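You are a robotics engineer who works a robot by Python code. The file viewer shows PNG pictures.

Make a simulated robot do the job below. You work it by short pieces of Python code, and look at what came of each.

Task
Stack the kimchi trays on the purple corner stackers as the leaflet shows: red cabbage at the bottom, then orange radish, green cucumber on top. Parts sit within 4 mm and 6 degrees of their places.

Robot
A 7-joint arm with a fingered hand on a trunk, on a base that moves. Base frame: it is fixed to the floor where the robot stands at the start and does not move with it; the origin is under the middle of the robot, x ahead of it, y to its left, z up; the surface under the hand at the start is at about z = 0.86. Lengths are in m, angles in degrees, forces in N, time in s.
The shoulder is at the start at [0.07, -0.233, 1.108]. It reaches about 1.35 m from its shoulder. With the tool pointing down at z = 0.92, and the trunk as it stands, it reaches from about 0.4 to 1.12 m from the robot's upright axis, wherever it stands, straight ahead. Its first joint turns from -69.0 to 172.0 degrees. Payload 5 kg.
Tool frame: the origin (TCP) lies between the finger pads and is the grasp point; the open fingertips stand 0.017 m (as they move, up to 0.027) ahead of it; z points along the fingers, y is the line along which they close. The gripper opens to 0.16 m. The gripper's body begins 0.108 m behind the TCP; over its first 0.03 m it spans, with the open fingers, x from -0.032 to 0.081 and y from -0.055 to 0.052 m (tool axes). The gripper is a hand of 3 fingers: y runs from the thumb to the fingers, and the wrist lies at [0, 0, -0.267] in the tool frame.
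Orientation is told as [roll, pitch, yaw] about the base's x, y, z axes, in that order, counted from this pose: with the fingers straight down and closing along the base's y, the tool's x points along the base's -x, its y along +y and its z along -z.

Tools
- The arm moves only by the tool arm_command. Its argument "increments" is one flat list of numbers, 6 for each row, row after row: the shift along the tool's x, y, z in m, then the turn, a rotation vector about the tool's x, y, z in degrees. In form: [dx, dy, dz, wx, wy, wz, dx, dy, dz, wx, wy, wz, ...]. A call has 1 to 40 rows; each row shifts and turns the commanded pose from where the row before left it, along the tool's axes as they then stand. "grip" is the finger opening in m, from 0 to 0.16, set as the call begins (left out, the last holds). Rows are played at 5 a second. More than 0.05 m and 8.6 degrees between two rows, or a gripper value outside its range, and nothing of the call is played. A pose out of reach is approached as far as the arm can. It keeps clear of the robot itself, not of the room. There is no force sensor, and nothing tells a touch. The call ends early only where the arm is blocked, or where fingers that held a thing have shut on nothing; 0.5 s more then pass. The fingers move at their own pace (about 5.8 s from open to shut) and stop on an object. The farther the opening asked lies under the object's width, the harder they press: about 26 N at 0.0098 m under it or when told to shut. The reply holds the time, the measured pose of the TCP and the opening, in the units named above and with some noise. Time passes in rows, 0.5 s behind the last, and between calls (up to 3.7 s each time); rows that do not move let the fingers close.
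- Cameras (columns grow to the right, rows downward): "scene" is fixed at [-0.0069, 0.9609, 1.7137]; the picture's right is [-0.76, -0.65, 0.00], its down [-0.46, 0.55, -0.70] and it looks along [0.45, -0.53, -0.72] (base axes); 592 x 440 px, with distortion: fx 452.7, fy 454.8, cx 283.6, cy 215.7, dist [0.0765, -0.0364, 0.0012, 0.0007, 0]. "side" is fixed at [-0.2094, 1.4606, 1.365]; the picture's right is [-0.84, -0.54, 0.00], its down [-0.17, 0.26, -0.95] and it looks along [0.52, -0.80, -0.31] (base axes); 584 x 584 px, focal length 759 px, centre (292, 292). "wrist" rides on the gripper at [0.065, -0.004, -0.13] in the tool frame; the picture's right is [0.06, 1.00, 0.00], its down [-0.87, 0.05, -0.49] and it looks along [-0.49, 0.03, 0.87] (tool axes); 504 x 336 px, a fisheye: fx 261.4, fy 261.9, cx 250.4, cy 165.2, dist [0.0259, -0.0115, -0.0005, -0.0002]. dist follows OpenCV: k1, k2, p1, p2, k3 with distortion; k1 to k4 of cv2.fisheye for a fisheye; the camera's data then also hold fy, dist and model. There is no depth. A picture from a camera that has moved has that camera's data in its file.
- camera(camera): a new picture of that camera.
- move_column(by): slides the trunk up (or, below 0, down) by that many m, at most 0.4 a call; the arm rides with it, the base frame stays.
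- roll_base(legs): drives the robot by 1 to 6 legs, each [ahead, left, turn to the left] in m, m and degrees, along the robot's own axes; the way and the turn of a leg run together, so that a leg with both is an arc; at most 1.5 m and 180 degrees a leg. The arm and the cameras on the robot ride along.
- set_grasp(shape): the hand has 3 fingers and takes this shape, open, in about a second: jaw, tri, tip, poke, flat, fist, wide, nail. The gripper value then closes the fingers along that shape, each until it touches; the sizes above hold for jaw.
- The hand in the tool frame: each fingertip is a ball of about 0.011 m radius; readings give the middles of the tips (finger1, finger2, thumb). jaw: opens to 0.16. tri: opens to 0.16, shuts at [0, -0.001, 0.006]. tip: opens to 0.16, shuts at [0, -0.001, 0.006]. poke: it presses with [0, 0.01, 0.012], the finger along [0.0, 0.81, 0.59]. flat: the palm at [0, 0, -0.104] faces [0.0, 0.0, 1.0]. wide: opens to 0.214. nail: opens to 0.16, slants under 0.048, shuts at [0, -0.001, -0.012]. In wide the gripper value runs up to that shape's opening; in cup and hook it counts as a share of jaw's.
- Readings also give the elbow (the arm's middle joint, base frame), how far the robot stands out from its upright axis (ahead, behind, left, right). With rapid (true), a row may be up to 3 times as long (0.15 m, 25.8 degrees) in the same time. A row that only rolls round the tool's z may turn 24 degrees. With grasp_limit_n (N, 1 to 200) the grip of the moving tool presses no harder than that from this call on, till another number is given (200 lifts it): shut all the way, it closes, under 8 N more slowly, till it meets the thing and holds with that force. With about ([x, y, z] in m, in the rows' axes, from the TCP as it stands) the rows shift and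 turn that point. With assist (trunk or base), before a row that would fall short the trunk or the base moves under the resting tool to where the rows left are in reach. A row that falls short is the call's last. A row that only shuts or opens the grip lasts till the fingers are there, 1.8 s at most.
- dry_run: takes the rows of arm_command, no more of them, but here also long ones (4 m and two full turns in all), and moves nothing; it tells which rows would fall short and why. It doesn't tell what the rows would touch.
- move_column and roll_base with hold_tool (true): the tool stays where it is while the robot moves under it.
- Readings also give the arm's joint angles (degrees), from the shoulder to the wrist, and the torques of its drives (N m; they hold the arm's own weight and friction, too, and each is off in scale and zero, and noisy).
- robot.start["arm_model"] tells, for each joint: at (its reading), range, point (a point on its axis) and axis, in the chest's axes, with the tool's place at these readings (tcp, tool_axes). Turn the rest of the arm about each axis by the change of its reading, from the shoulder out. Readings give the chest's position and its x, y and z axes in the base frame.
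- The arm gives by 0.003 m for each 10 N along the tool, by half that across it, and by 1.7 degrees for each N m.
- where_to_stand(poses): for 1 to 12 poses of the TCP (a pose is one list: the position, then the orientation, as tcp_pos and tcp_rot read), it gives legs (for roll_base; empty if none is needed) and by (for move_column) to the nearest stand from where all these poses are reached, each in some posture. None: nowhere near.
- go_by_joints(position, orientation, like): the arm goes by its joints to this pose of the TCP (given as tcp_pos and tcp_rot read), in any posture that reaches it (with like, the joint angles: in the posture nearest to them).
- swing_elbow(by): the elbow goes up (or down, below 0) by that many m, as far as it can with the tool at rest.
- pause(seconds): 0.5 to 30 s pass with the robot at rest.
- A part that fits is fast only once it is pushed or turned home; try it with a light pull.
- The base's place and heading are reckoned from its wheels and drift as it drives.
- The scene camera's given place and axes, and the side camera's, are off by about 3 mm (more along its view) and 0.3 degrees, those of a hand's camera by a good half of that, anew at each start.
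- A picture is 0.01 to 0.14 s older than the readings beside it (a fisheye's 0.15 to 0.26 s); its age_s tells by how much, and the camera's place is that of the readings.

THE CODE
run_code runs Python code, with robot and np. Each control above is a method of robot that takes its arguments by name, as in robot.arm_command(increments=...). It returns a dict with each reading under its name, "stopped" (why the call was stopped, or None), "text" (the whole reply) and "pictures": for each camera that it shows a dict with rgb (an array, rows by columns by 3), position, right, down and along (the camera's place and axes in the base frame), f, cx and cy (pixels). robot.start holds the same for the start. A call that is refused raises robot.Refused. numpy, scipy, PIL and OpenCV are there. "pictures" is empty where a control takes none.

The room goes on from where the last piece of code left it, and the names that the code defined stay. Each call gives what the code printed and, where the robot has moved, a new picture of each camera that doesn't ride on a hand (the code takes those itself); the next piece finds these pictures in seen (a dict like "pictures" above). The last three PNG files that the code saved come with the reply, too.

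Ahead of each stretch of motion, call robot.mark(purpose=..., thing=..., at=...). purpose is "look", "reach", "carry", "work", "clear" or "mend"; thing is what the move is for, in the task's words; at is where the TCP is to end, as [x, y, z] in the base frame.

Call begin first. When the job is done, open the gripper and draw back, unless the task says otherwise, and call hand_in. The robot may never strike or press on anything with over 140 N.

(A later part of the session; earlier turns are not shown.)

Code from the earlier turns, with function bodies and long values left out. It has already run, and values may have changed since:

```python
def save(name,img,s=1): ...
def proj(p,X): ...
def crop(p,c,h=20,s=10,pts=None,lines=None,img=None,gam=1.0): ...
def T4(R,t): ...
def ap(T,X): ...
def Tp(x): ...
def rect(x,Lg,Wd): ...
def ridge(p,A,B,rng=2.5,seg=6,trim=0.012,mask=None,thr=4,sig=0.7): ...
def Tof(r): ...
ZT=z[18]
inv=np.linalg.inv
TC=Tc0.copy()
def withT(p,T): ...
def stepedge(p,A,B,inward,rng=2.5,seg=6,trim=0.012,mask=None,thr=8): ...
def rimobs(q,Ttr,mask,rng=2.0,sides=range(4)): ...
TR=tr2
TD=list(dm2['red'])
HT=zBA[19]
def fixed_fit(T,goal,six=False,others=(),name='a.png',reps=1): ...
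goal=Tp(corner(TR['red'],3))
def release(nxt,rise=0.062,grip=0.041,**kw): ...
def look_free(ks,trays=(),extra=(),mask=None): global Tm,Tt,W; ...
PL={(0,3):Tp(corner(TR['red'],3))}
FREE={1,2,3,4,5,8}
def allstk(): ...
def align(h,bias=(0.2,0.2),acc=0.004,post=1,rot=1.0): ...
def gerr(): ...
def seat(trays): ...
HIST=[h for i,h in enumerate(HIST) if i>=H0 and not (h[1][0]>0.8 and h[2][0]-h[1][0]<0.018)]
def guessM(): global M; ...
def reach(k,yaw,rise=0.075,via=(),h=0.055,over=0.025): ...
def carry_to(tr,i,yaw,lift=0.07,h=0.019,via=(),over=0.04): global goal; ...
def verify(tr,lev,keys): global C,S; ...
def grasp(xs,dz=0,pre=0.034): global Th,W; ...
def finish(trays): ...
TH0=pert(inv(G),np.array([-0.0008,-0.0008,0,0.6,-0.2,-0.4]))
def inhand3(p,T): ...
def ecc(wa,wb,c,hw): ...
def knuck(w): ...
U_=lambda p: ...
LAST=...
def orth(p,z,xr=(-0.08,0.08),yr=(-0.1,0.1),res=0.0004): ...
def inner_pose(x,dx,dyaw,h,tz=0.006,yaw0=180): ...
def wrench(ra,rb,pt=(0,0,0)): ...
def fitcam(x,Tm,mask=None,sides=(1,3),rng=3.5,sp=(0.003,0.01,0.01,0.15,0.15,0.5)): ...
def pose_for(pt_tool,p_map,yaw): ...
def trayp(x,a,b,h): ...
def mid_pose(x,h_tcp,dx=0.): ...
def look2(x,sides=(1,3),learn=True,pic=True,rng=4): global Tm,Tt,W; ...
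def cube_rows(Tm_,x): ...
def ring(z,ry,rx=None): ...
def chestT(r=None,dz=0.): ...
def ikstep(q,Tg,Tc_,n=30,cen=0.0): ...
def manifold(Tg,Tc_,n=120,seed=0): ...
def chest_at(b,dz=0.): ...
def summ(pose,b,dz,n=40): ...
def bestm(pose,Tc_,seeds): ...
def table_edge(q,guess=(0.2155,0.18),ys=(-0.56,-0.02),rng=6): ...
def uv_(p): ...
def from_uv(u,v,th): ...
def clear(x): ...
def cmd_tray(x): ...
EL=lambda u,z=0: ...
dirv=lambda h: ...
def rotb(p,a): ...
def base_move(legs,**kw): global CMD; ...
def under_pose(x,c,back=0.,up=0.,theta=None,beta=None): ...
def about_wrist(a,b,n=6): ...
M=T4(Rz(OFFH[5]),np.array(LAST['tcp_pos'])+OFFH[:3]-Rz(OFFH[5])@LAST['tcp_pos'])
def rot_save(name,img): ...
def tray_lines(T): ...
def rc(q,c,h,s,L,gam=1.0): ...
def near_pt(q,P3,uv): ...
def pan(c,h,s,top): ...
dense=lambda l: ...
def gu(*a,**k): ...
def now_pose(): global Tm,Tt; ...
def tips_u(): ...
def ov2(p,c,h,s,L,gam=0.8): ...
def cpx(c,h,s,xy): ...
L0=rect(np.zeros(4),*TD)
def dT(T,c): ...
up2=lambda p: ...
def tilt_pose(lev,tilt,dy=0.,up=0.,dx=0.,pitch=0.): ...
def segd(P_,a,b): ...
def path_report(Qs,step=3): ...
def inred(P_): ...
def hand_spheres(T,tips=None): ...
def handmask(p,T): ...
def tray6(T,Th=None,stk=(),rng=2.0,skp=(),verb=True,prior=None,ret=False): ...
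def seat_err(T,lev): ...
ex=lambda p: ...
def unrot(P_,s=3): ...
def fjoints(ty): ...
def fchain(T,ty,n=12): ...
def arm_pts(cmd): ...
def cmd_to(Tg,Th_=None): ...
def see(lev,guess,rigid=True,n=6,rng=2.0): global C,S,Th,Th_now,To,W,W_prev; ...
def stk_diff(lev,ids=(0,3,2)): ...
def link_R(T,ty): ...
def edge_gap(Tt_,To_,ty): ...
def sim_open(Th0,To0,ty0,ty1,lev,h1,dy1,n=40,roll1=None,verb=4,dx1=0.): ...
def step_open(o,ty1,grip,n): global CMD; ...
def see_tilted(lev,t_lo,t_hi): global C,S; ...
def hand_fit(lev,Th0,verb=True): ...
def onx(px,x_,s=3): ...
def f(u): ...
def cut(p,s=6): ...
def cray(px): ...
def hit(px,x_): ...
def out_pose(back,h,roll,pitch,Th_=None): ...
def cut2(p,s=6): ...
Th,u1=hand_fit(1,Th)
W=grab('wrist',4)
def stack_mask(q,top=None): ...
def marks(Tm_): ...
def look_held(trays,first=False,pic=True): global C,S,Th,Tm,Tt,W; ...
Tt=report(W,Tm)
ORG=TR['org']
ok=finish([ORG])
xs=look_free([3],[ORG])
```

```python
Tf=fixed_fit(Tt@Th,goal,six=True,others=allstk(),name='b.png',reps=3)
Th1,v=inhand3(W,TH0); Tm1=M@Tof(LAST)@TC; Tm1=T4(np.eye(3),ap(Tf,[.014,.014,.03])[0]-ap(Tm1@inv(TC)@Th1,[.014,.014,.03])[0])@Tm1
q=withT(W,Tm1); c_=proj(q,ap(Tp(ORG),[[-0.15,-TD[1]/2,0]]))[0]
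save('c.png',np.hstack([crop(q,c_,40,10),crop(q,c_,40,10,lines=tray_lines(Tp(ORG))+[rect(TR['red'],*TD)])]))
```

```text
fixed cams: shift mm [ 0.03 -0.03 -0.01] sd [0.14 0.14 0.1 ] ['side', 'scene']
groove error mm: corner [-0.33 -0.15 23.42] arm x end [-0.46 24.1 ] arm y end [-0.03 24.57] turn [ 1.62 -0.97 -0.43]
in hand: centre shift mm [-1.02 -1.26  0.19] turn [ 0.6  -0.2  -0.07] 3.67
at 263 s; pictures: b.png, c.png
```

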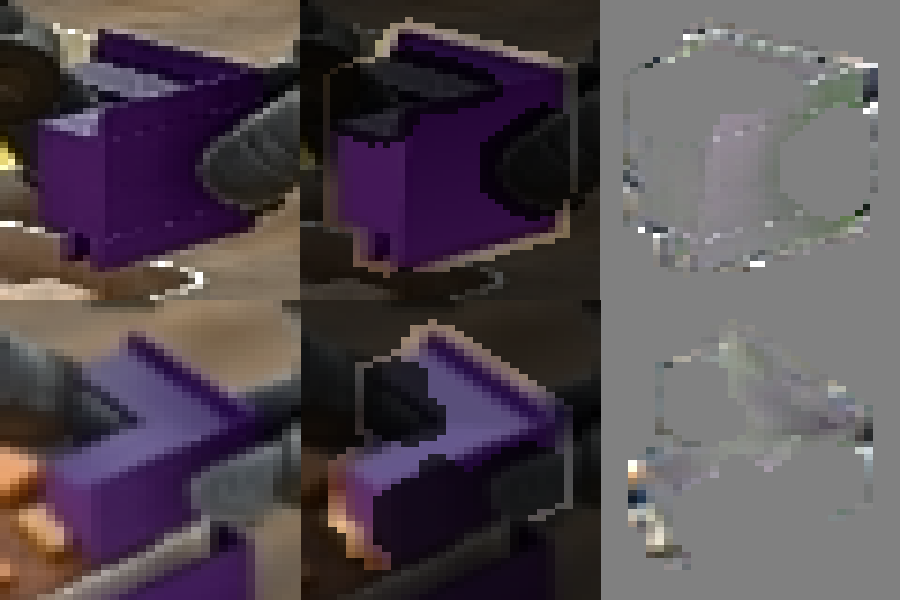

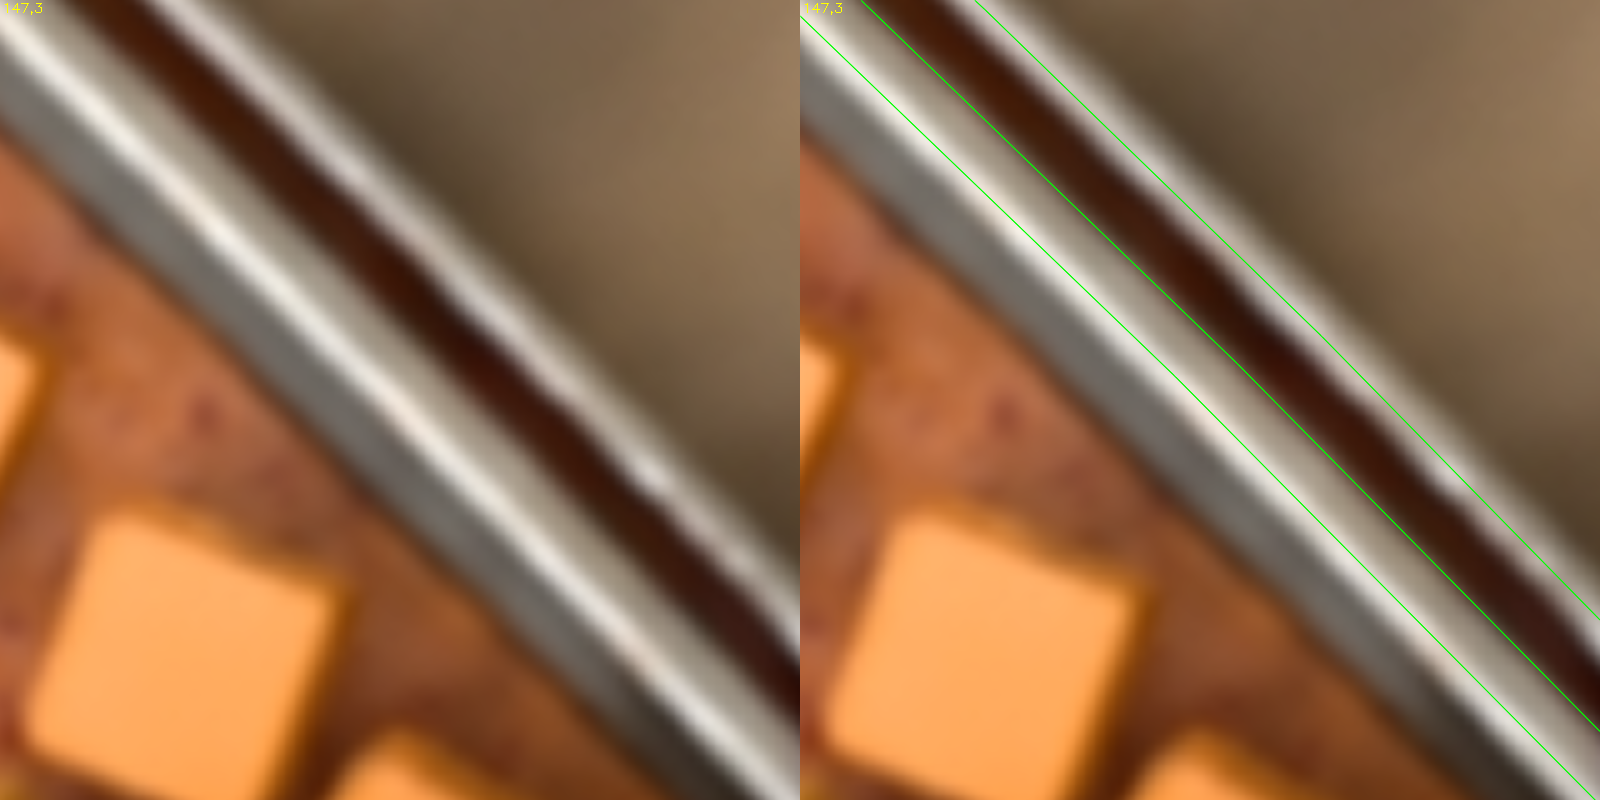

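```python
rimobs_table=rimobs
def rimobs(q,Ttr,mask,rng=2.0,sides=range(4)):
    if Ttr[2,3]<ZT+0.04: return rimobs_table(q,Ttr,mask,rng,sides)
    l=ap(Ttr,L0); out=[]
    for i in sides:
        A,B=l[i],l[i+1]; n=Ttr[:3,3]-(A+B)/2; n/=np.linalg.norm(n); d=(q['position']-A)@n; h=q['position'][2]-A[2]
        wpx=(np.arctan2(d,h)-np.arctan2(d,h+0.018))*q['f']
        if wpx>4.2 or d>0.3*h+0.05: uv=ridge(q,A,B,rng=rng,mask=mask,sig=0.9,thr=2); out.append((i,'r',uv,A,B))
        elif wpx<-2.0: A=A-[0,0,HT]; B=B-[0,0,HT]; out.append((i,'b',stepedge(q,A,B,n,rng=min(rng,2.2),mask=mask,trim=0.05),A,B))
    return [o for o in out if len(o[2])>1]
HIST.pop(); guessM(); look_held([ORG],first=True)
e,h=gerr(); print(e,h)
if np.abs(e).max()<2.5: ok=finish([ORG]); print(ok)
```

```text
in hand: centre shift mm [-1.01 -1.3   0.33] turn [ 0.6  -0.2  -0.16] 3.6
coarse shift [ 3.  -4.5 -0.5]
fixed cams: shift mm [-0.03  0.01 -0.02] sd [0.15 0.13 0.09] ['side', 'scene']
groove error mm: corner [-0.29 -1.08 23.44] arm x end [-1.47 23.53] arm y end [ 0.1  23.92] turn [ 0.67 -0.13 -0.54]
rims [(1, 'b', 15, 0.0, 0.07), (2, 'r', 2, 0.0, 0.0), (3, 'r', 15, 0.0, 0.06)] stackers 0
wrist only groove error mm: corner [-0.17 -1.19 23.63] arm x end [-1.56 23.73] arm y end [ 0.2  24.11] turn [ 0.68 -0.14 -0.52]
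joint rims [(1, 'b', 15, -0.01), (2, 'r', 2, -0.01), (3, 'r', 15, 0.01)] stackers 0 fixed 2
in hand: centre shift mm [-0.8  -1.18  0.13] turn [ 0.77 -1.   -0.23] 
map - tcp reading [11.4  -7.8  -7.51 -0.04  0.02 -0.36]
JOINT groove error mm: corner [ 0.01 -0.81 23.28] arm x end [-1.32 23.97] arm y end [ 0.51 23.89] turn [ 0.85 -0.97 -0.71]
[ 0.0099 -0.8122 -1.3227  0.5102] 23.71526709750081
move [  0.86   1.48 -12.58   1.29   0.     0.71]
5 rows t 265.3 stop None tcp [  0.3705   0.5486   0.9586   1.2     -0.2    125.    ] err mm/deg [-1.79  2.45  2.31 -0.09 -0.2  -0.16] gap 0.017
  q [86.9, 10.1, -114.1, 116.2, -68.9, -12.4, -7.7] tq [47.46, -0.18, 15.88, 3.49, -0.17, 0.11, -0.32] elbow [0.5684, 0.2088, 1.4788] trunk [-0.911, 0.029]
  tips [[0.015, 0.019, 0.0059], [-0.015, 0.0183, 0.0059], [0.0012, -0.0185, 0.0038]]
in hand: centre shift mm [-0.76 -1.35  0.49] turn [ 0.77 -1.   -0.28] 3.51
fixed cams: shift mm [ 0.07 -0.02 -0.03] sd [0.13 0.13 0.09] ['side', 'scene']
groove error mm: corner [-0.83  1.56  9.8 ] arm x end [1.6  9.81] arm y end [-0.87  9.85] turn [ 0.06 -0.01  0.05]
joint rims [(1, 'b', 15, 0.04), (2, 'r', 4, 0.2), (3, 'r', 14, -0.01)] stackers 0 fixed 2
in hand: centre shift mm [-0.71 -1.2   0.14] turn [ 0.66 -1.44 -0.14] 
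map - tcp reading [11.52 -8.44 -9.36  0.03 -0.02 -0.23]
JOINT groove error mm: corner [-0.49  1.35  9.7 ] arm x end [ 1.64 10.  ] arm y end [-0.78  9.66] turn [-0.06 -0.42  0.41]
move [ 0.52 -1.34  0.14  0.    0.   -0.41]
3 rows t 266.0 stop None tcp [  0.3722   0.5473   0.9589   1.2     -0.3    124.5   ] err mm/deg [-0.62  2.48  2.47 -0.09 -0.3  -0.25] gap 0.017
  q [86.9, 10.3, -114.0, 116.3, -69.0, -12.3, -7.3] tq [48.84, 0.0, 16.74, 3.04, -0.09, 0.15, -0.36] elbow [0.5679, 0.207, 1.4771] trunk [-0.911, 0.029]
  tips [[0.015, 0.019, 0.0059], [-0.015, 0.0183, 0.0059], [0.0012, -0.0185, 0.0038]]
in hand: centre shift mm [-0.57 -1.44  0.6 ] turn [ 0.66 -1.44 -0.19] 3.56
fixed cams: shift mm [ 0.14 -0.21 -0.13] sd [0.15 0.15 0.1 ] ['side', 'scene']
groove error mm: corner [ 0.36  0.67 10.36] arm x end [ 0.41 10.63] arm y end [ 0.62 10.37] turn [ 0.02 -0.38 -0.37]
joint rims [(1, 'b', 15, 0.01), (2, 'r', 5, 0.16), (3, 'r', 15, 0.0)] stackers 0 fixed 2
in hand: centre shift mm [-0.59 -1.3   0.4 ] turn [ 0.63 -1.56 -0.11] 
map - tcp reading [10.29 -7.94 -9.14  0.09 -0.02 -0.16]
JOINT groove error mm: corner [ 0.16  0.61 10.47] arm x end [ 0.62 10.77] arm y end [ 0.15 10.44] turn [-0.05 -0.42  0.01]
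5 rows t 267.5 stop None tcp [  0.3715   0.5453   0.9521   1.1     -0.4    124.6   ] err mm/deg [-1.29  0.9   2.73 -0.19 -0.4  -0.15] gap 0.0154
  q [86.4, 10.5, -114.4, 116.0, -68.6, -13.0, -7.7] tq [47.28, 0.0, 14.55, 3.08, -0.6, 0.49, -0.07] elbow [0.571, 0.2046, 1.4744] trunk [-0.911, 0.029]
  tips [[0.0147, 0.0182, 0.0056], [-0.015, 0.0183, 0.0059], [0.0002, -0.0198, 0.0042]]
in hand: centre shift mm [-0.06 -0.57 -0.28] turn [ 0.63 -1.56 -0.24] 3.57
fixed cams: shift mm [-0.3   0.23 -0.02] sd [0.2  0.18 0.13] ['side', 'scene']
groove error mm: corner [ 1.6  -0.33  2.73] arm x end [-0.5   3.09] arm y end [1.77 2.83] turn [ 0.13 -0.5  -0.23]
joint rims [(1, 'b', 16, 0.05), (2, 'r', 7, 0.21), (3, 'r', 14, 0.0)] stackers 0 fixed 2
in hand: centre shift mm [-0.48 -0.43 -0.25] turn [1.33 0.82 0.02] 
map - tcp reading [11.51 -7.46 -8.57  0.03 -0.   -0.28]
JOINT groove error mm: corner [0.15 0.45 3.81] arm x end [0.53 2.46] arm y end [0.09 4.39] turn [0.82 1.9  0.1 ]
4 rows t 268.8 stop None tcp [  0.372    0.547    0.9464   1.      -0.2    124.5   ] err mm/deg [-0.64  2.92  3.09 -0.29 -0.2  -0.25] gap 0.0162
  q [86.0, 10.3, -114.6, 115.5, -68.5, -13.3, -8.0] tq [44.51, -1.58, 13.95, 3.69, 0.14, 0.21, -0.4] elbow [0.5712, 0.2076, 1.4665] trunk [-0.911, 0.029]
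  tips [[0.0147, 0.0182, 0.0056], [-0.015, 0.0183, 0.0059], [-0.0004, -0.0185, 0.0059]]
in hand: centre shift mm [-0.91 -0.37  0.6 ] turn [1.33 0.82 0.05] 3.44
fixed cams: shift mm [-0.27  0.14  0.36] sd [0.21 0.18 0.14] ['side', 'scene']
groove error mm: corner [-0.65  1.18  0.12] arm x end [ 1.03 -1.07] arm y end [-0.49  0.66] turn [ 0.77  1.66 -0.22]
joint rims [(1, 'b', 16, 0.01), (2, 'r', 7, 0.02), (3, 'r', 14, -0.02)] stackers 0 fixed 2
in hand: centre shift mm [-0.26 -0.71  1.26] turn [ 0.76 -0.83 -0.2 ] 
map - tcp reading [10.61 -8.44 -8.43  0.01  0.04 -0.33]
JOINT groove error mm: corner [ 0.6   0.6  -0.45] arm x end [ 0.42 -0.45] arm y end [ 0.79 -0.33] turn [ 0.17 -0.   -0.26]
True
at 269 s; pictures: scene, side, c.png
```

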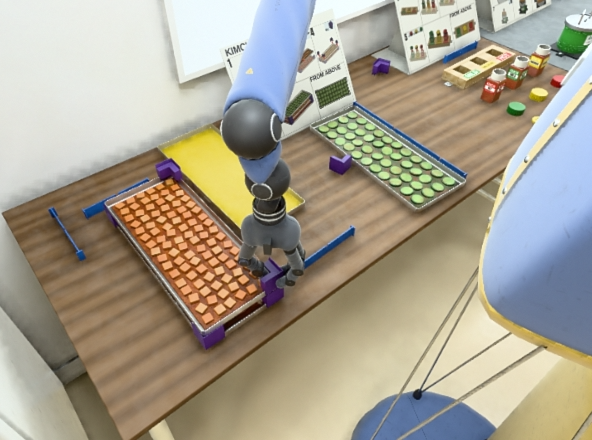

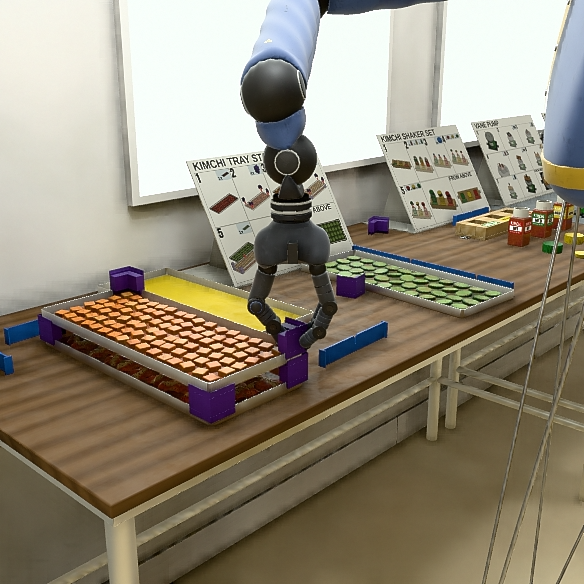

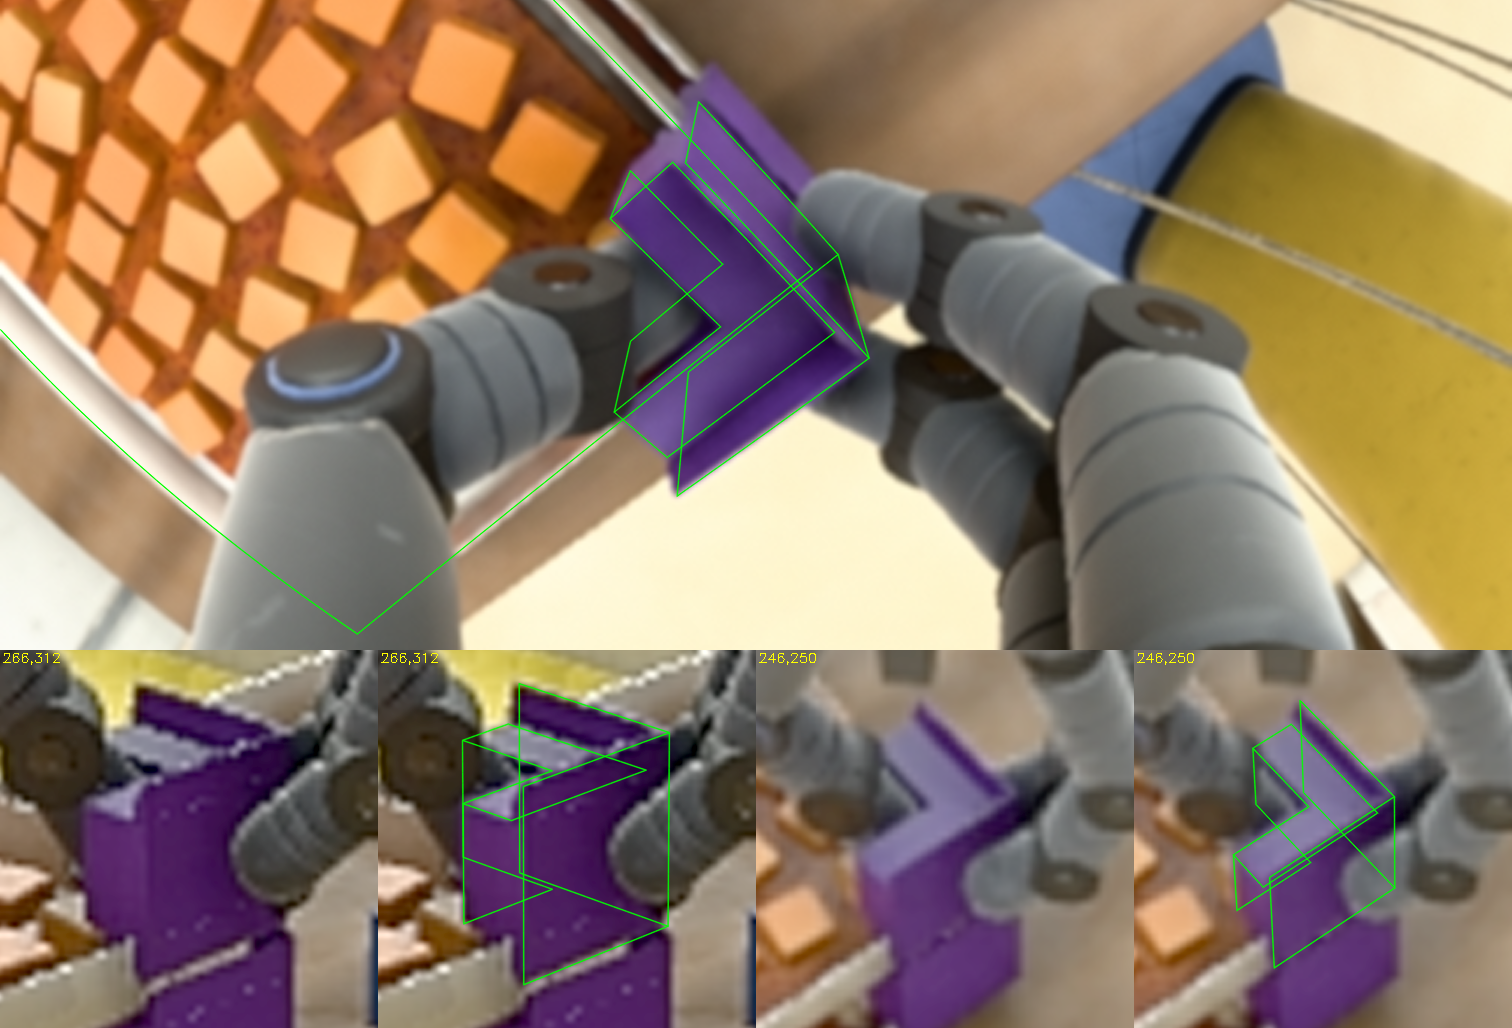

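```python
release(None); PL[(1,2)]=goal
reach(5,48,rise=0.065,over=0.03)
xs=look_free([5],[TR['grn']]); verify(ORG,1,[1,2])
```

```text
4 rows t 270.8 stop None tcp [  0.3711   0.5456   0.9489   1.      -0.2    124.5   ] err mm/deg [-1.54  1.52  3.09 -0.29 -0.2  -0.25] gap 0.0409
  q [86.1, 10.3, -114.5, 115.6, -68.6, -13.2, -7.9] tq [47.75, -1.51, 15.89, 4.48, -0.19, -0.1, -0.18] elbow [0.5693, 0.2066, 1.4697] trunk [-0.911, 0.029]
  tips [[0.0144, 0.031, 0.0054], [-0.0143, 0.0312, 0.0062], [0.0006, -0.0325, 0.0044]]
17 rows t 274.9 stop None tcp [ 0.5106  0.1025  0.9411  0.3     0.     48.1   ] err mm/deg [-3.03  1.49 -1.29  0.3   0.   -0.25] gap 0.041
  q [89.3, 62.5, -120.1, 121.2, -63.3, -15.7, 20.1] tq [34.93, 0.44, 14.12, 4.68, -0.13, 0.13, -0.13] elbow [0.4044, -0.2588, 1.497] trunk [-0.911, 0.029]
  tips [[0.0144, 0.031, 0.0054], [-0.0143, 0.0312, 0.0062], [0.0006, -0.0325, 0.0044]]
rims [(0, 'r', 12, 0.09, 0.07), (3, 'e', 59, 0.07, 0.07)] stackers 1
tool in map [ 0.5209  0.0901  0.9286 -0.4588 -0.3251 47.8645] map-reading [ 12.2  -11.9  -12.89  -0.65  -0.37  -0.1 ] rotvec [-0.161  -0.7291 -0.0985]
map - tcp reading [ 10.31 -12.39 -12.51  -0.76  -0.33  -0.24]
target refit [ 0.21  0.35  0.   -0.26] 2.423622844481001
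corner 1 fixed cams: shift mm [-0.   -0.07 -0.04] sd [0.07 0.1  0.05] ['side', 'scene']
groove error mm: corner [ 0.3  -0.35 -0.08] arm x end [-0.26 -0.21] arm y end [ 0.21 -0.33] turn [-0.35  0.18  0.12]
corner 2 fixed cams: shift mm [ 0.07 -0.08 -0.08] sd [0.11 0.11 0.08] ['side', 'scene']
groove error mm: corner [ 1.2   0.7  -0.14] arm x end [0.08 0.18] arm y end [ 1.83 -0.48] turn [-0.47 -0.45 -0.88]
at 275 s; pictures: scene, side, c.png, b.png
```

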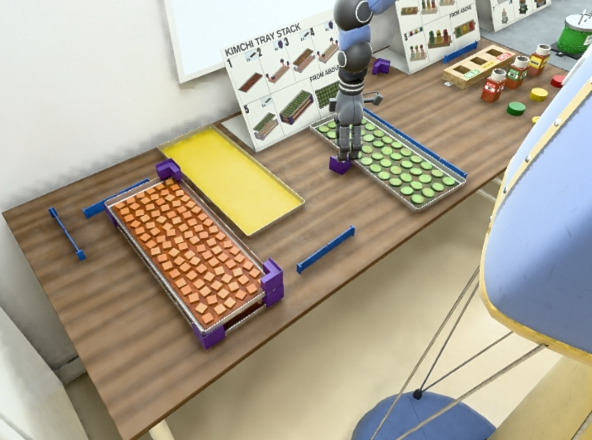

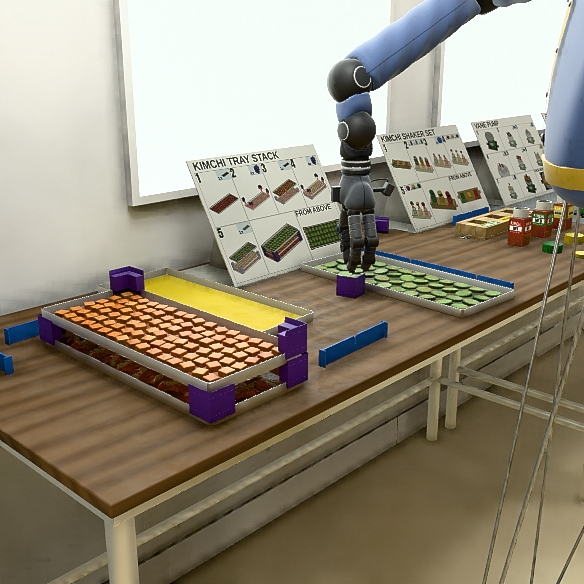

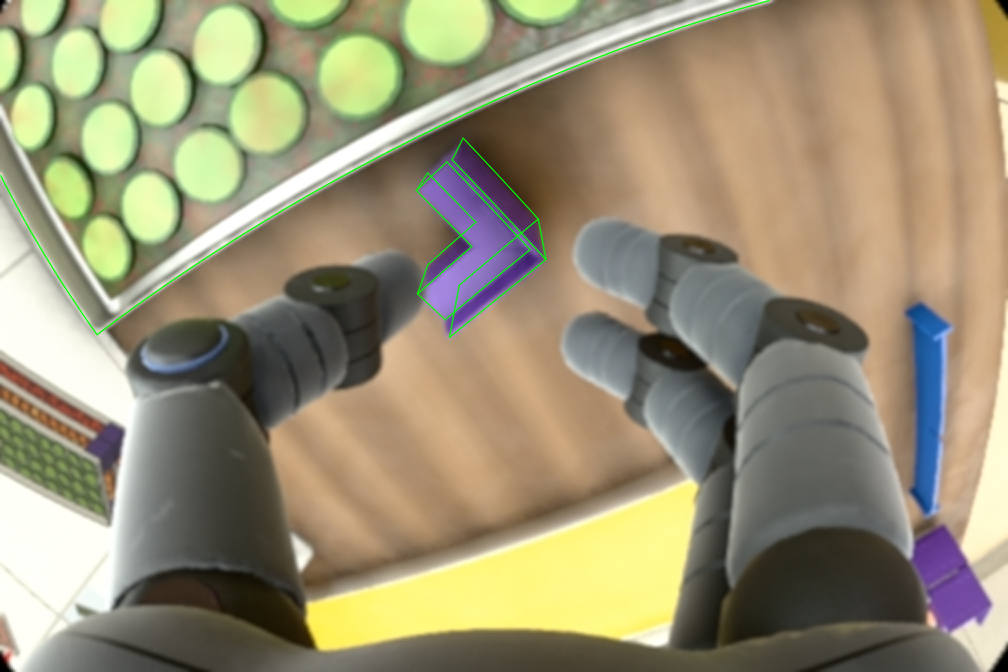

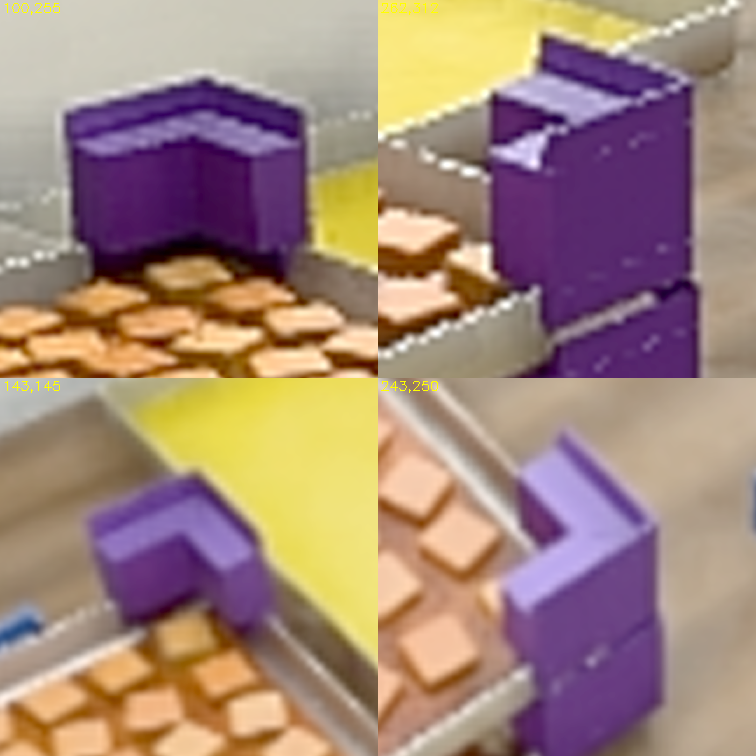

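```python
if grasp(xs):
    FREE.discard(5); carry_to(ORG,3,34,lift=0.075,via=[np.r_[0.47,0.42,1.02,0,0,40]],over=0.045); look_held([ORG],first=True)
```

```text
5 rows t 276.9 stop None tcp [ 0.5122  0.0993  0.8945  0.3     0.     48.1   ] err mm/deg [-3.54  2.26  1.03  0.3   0.   -0.51] gap 0.035
  q [84.7, 61.3, -120.3, 117.6, -59.3, -17.9, 17.2] tq [36.17, 2.5, 14.08, 3.09, -0.17, 0.15, -0.26] elbow [0.4087, -0.2491, 1.4743] trunk [-0.911, 0.029]
  tips [[0.0152, 0.0275, 0.0064], [-0.0154, 0.0265, 0.0058], [0.0001, -0.029, 0.0049]]
t 278.2 stop None tcp [ 0.5123  0.0993  0.8944  0.3     0.     48.1   ] err mm/deg [-3.44  2.26  0.93  0.3   0.   -0.51] gap 0.0181
  q [84.7, 61.3, -120.3, 117.6, -59.3, -17.9, 17.2] tq [34.89, 2.22, 14.43, 4.45, -0.07, 0.13, -0.22] elbow [0.4087, -0.2491, 1.4743] trunk [-0.911, 0.029]
  tips [[0.0152, 0.0199, 0.0062], [-0.0139, 0.0188, 0.0056], [0.0005, -0.0196, 0.0049]]
in hand: centre shift mm [-2.93 -1.49 -5.55] turn [0.52 2.59 0.1 ] [2.84 2.81 2.86]
held True
22 rows t 282.7 stop None tcp [ 0.4012  0.719   0.9737  0.4     0.     34.4   ] err mm/deg [-1.4   4.7   3.35  0.4   0.   -0.09] gap 0.0179
  q [89.5, -4.5, -113.0, 97.2, -66.8, -3.5, 79.9] tq [50.7, 0.8, 16.27, 0.46, 0.08, 0.11, -0.05] elbow [0.5349, 0.3489, 1.502] trunk [-0.911, 0.029]
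  tips [[0.0149, 0.0192, 0.0051], [-0.0139, 0.0188, 0.0056], [0.0003, -0.0196, 0.004]]
in hand: centre shift mm [-1.13 -1.57 -4.32] turn [ 0.6  -0.2  -0.46] 2.98
coarse shift [ 3.5 -2.  -1.5]
fixed cams: shift mm [-0.14 -0.16  0.11] sd [0.21 0.24 0.15] ['side', 'scene']
groove error mm: corner [-5.24  0.17 20.76] arm x end [-0.19 20.7 ] arm y end [-4.88 20.99] turn [ 0.32  0.08 -0.5 ]
rims [(0, 'r', 10, -0.0, 0.06), (1, 'r', 16, 0.01, 0.06), (2, 'b', 13, 0.0, 0.11)] stackers 0
wrist only groove error mm: corner [-6.   -0.37 21.54] arm x end [-0.74 21.47] arm y end [-5.63 21.79] turn [ 0.36  0.08 -0.52]
joint rims [(0, 'r', 10, 0.03), (1, 'r', 16, -0.0), (2, 'b', 13, -0.01)] stackers 0 fixed 2
in hand: centre shift mm [-1.1  -1.7  -4.15] turn [ 0.34 -0.17 -0.4 ] 
map - tcp reading [14.73 -5.67 -8.72 -0.1  -0.05 -0.27]
JOINT groove error mm: corner [-5.75 -0.54 21.17] arm x end [-0.89 21.11] arm y end [-5.4  21.28] turn [ 0.16  0.08 -0.49]
at 283 s; pictures: scene, side, a.png, c.png
```

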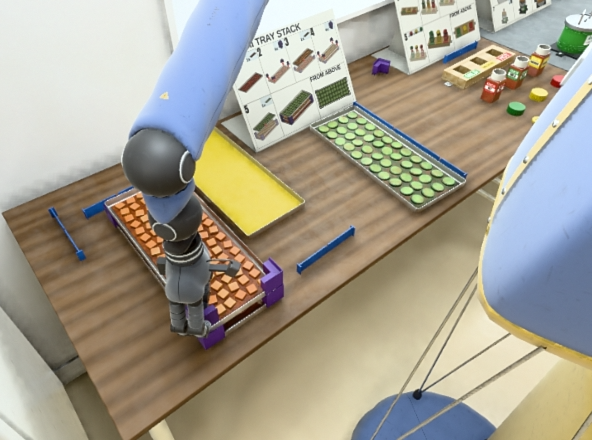

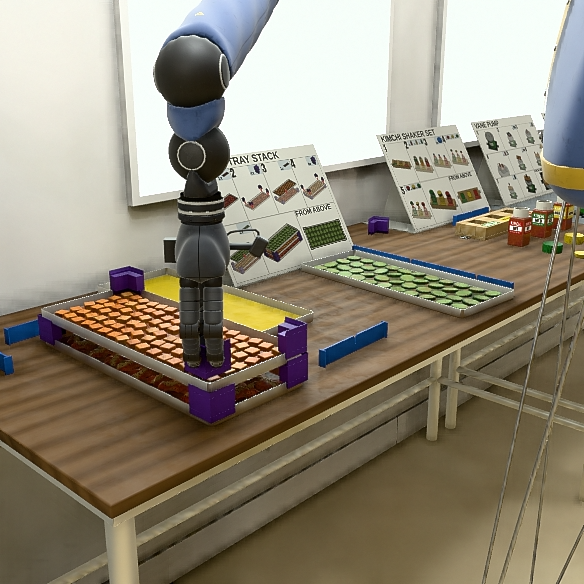

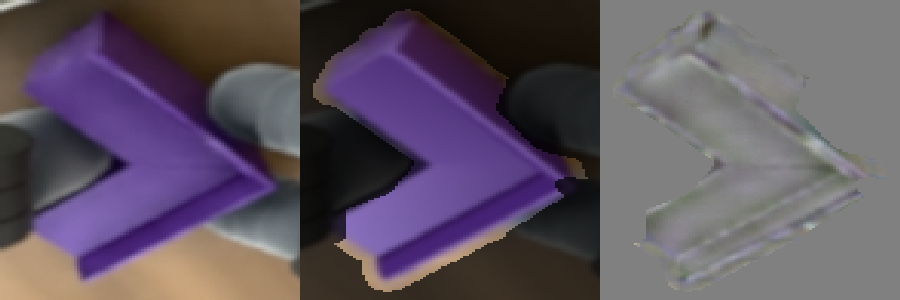

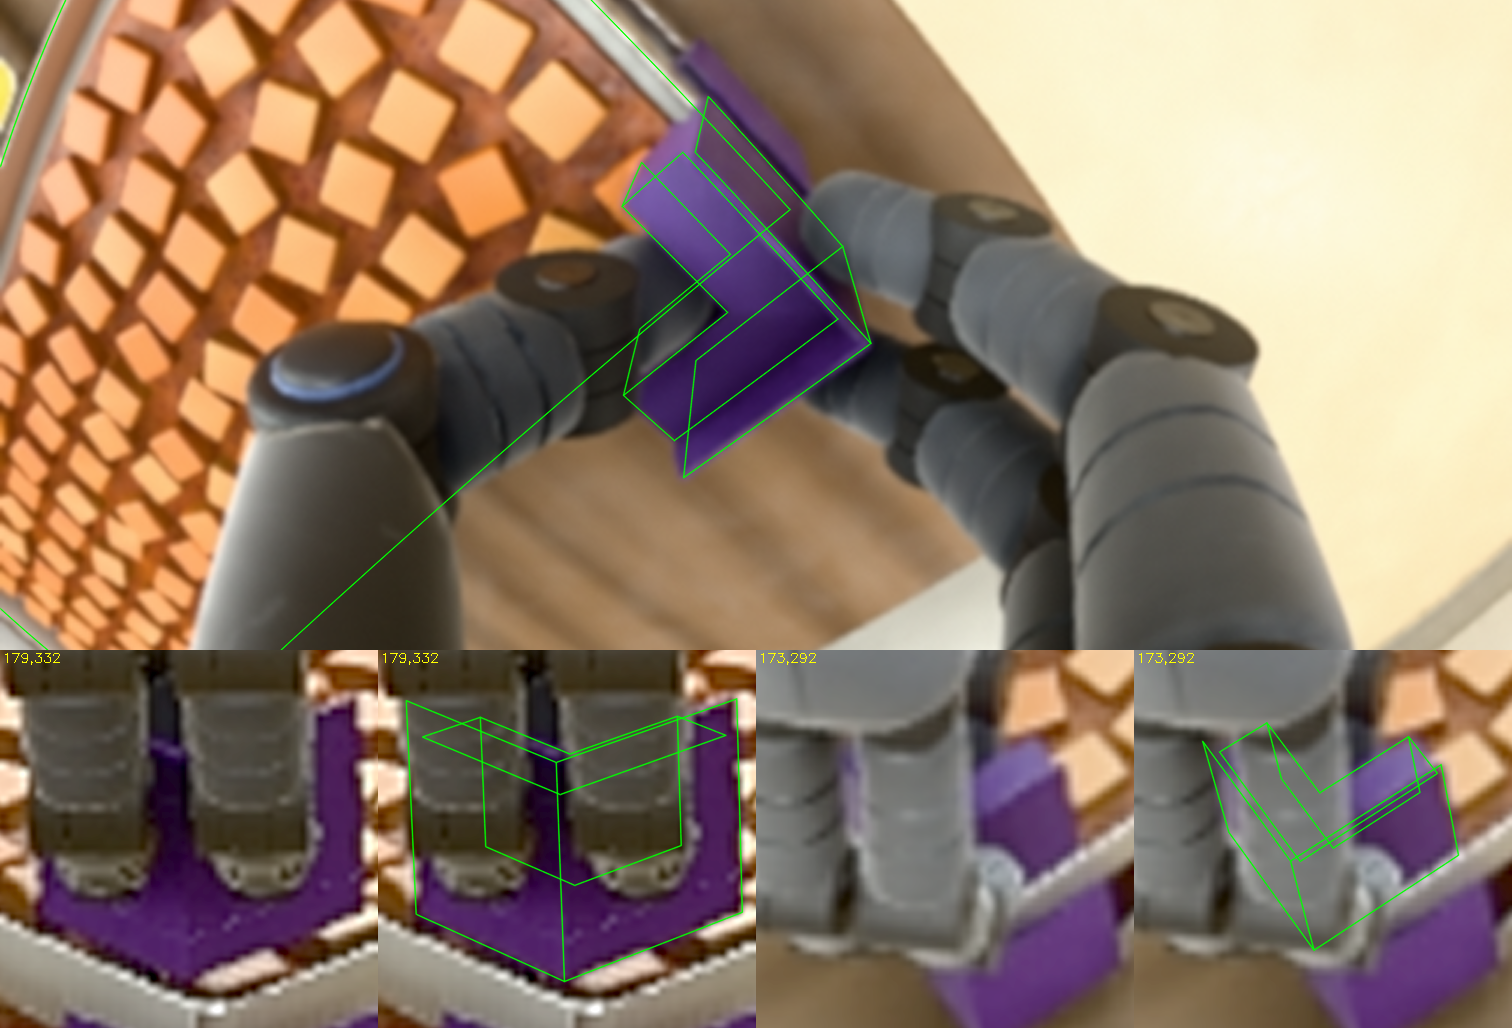

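```python
ok=finish([ORG]); print(ok)
```

```text
move [ -0.29  -5.91 -10.18   0.     0.     0.49]
5 rows t 284.4 stop None tcp [ 0.402   0.7109  0.9626  0.4     0.     34.4   ] err mm/deg [-0.31  2.51  2.43  0.4   0.   -0.58] gap 0.0179
  q [88.8, -3.9, -113.7, 97.6, -66.3, -4.5, 79.6] tq [50.68, -0.28, 18.12, -0.08, -0.03, 0.02, -0.33] elbow [0.5385, 0.3449, 1.4916] trunk [-0.911, 0.029]
  tips [[0.0149, 0.0192, 0.0051], [-0.0139, 0.0188, 0.0056], [0.0003, -0.0196, 0.004]]
in hand: centre shift mm [-1.   -1.78 -3.86] turn [ 0.34 -0.17 -0.51] 2.88
fixed cams: shift mm [ 0.01 -0.    0.01] sd [0.17 0.19 0.14] ['side', 'scene']
groove error mm: corner [1.92 0.52 9.72] arm x end [0.01 9.64] arm y end [2.43 9.75] turn [ 0.05  0.11 -0.72]
joint rims [(0, 'r', 10, 0.12), (1, 'r', 15, -0.01), (2, 'b', 16, -0.0), (3, 'r', 5, -0.07)] stackers 0 fixed 2
in hand: centre shift mm [-0.93 -1.87 -3.76] turn [ 0.12 -0.11 -0.32] 
map - tcp reading [12.4  -3.69 -8.5  -0.07 -0.06 -0.52]
JOINT groove error mm: corner [ 0.65 -1.13 10.73] arm x end [-1.6  10.61] arm y end [ 1.12 10.68] turn [-0.07  0.17 -0.67]
move [ 1.52  0.29 -0.79  0.    0.    0.67]
4 rows t 285.3 stop None tcp [ 0.4037  0.7106  0.9626  0.3    -0.1    35.3   ] err mm/deg [-0.13  1.92  3.22  0.3  -0.1  -0.35] gap 0.0179
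  q [88.9, -4.1, -113.8, 97.4, -66.4, -4.3, 78.7] tq [49.69, 0.48, 18.68, 0.39, -0.01, 0.02, -0.19] elbow [0.5373, 0.3463, 1.4979] trunk [-0.911, 0.029]
  tips [[0.0149, 0.0192, 0.0051], [-0.0139, 0.0188, 0.0056], [0.0003, -0.0196, 0.004]]
in hand: centre shift mm [-0.86 -1.94 -3.56] turn [ 0.12 -0.11 -0.38] 2.74
fixed cams: shift mm [ 0.3   0.26 -0.27] sd [0.17 0.2  0.13] ['side', 'scene']
groove error mm: corner [1.33 0.9  9.91] arm x end [1.08 9.78] arm y end [1.15 9.89] turn [-0.02  0.18  0.25]
joint rims [(0, 'r', 9, -0.06), (1, 'r', 14, 0.01), (2, 'b', 14, -0.01), (3, 'r', 5, 0.02)] stackers 0 fixed 2
in hand: centre shift mm [-0.98 -1.67 -4.22] turn [ 0.44 -0.35 -0.31] 
map - tcp reading [13.29 -5.22 -9.47 -0.01  0.06 -0.28]
JOINT groove error mm: corner [2.25 1.9  9.2 ] arm x end [2.24 9.29] arm y end [1.9  9.39] turn [ 0.26 -0.12  0.48]
not lined up
False
at 285 s; pictures: scene, side, c.png
```

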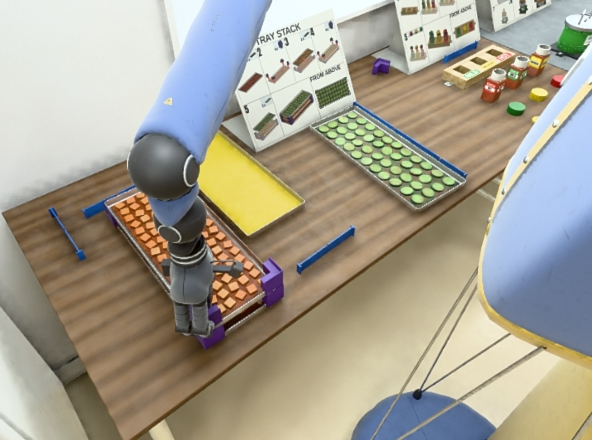

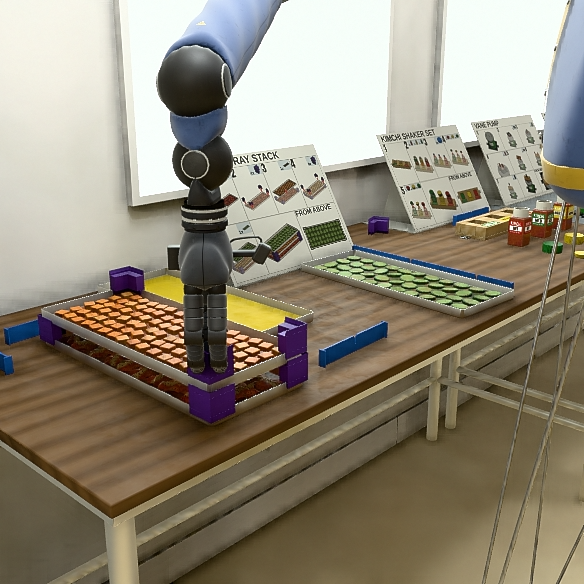

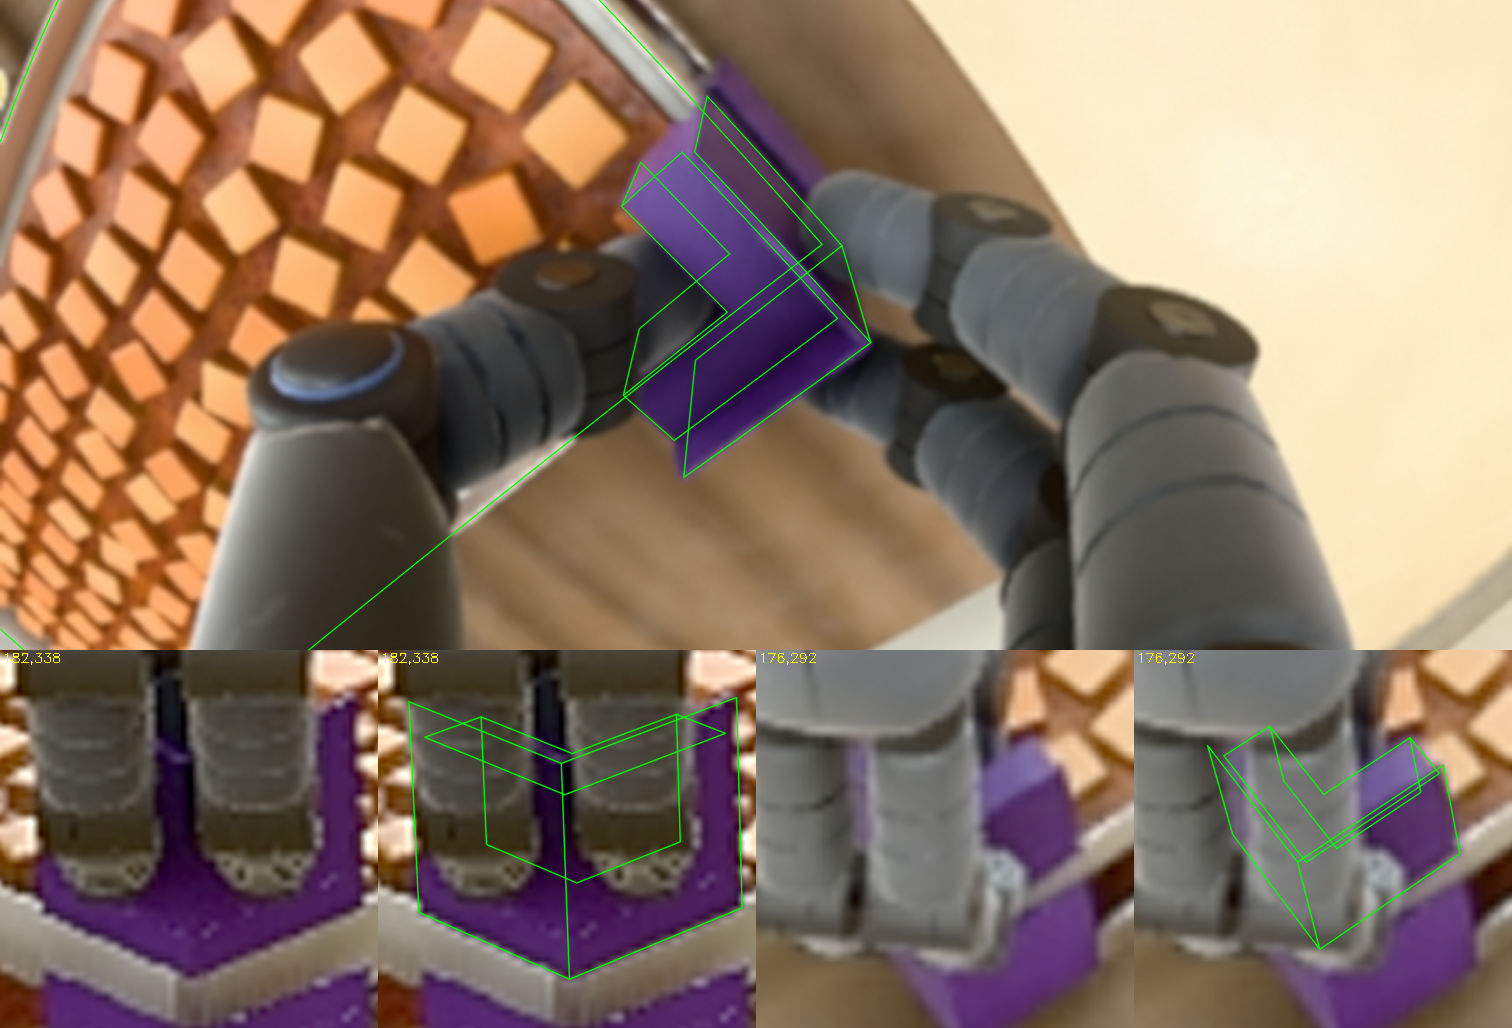

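```python
align(9.6,bias=(0.4,0.4),acc=0.003,rot=0.5); look_held([ORG]); e,h=gerr()
if np.abs(e-0.2).max()<1.2: ok=seat([ORG]); print(ok)
```

```text
move [-1.22  2.03  0.33  0.    0.   -0.24]
3 rows t 286.0 stop None tcp [ 0.4037  0.7124  0.9612  0.3    -0.1    35.3   ] err mm/deg [ 1.09  1.69  1.48  0.3  -0.1  -0.1 ] gap 0.0171
  q [88.8, -4.3, -113.8, 97.1, -66.4, -4.3, 78.7] tq [49.72, -1.09, 17.22, 0.72, -0.19, -0.04, -0.23] elbow [0.5372, 0.3483, 1.4972] trunk [-0.911, 0.029]
  tips [[0.0148, 0.0184, 0.0063], [-0.0139, 0.0188, 0.0056], [0.0003, -0.0196, 0.004]]
in hand: centre shift mm [-0.95 -1.98 -3.79] turn [ 0.44 -0.35 -0.46] 2.86
fixed cams: shift mm [-0.09 -0.11  0.1 ] sd [0.15 0.19 0.14] ['side', 'scene']
groove error mm: corner [-0.26  0.65  9.26] arm x end [0.84 9.31] arm y end [-0.45  9.47] turn [ 0.3  -0.06  0.27]
joint rims [(0, 'r', 9, -0.09), (1, 'r', 14, 0.05), (2, 'b', 15, -0.01), (3, 'r', 4, 0.1)] stackers 0 fixed 2
in hand: centre shift mm [-1.43 -1.39 -4.74] turn [ 1.47 -0.13 -0.8 ] 
map - tcp reading [13.14 -5.66 -8.11  0.01  0.04 -0.28]
JOINT groove error mm: corner [0.29 2.26 8.53] arm x end [2.26 8.43] arm y end [0.3  9.44] turn [ 1.29  0.14 -0.01]
at 286 s; pictures: scene, side, c.png
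```

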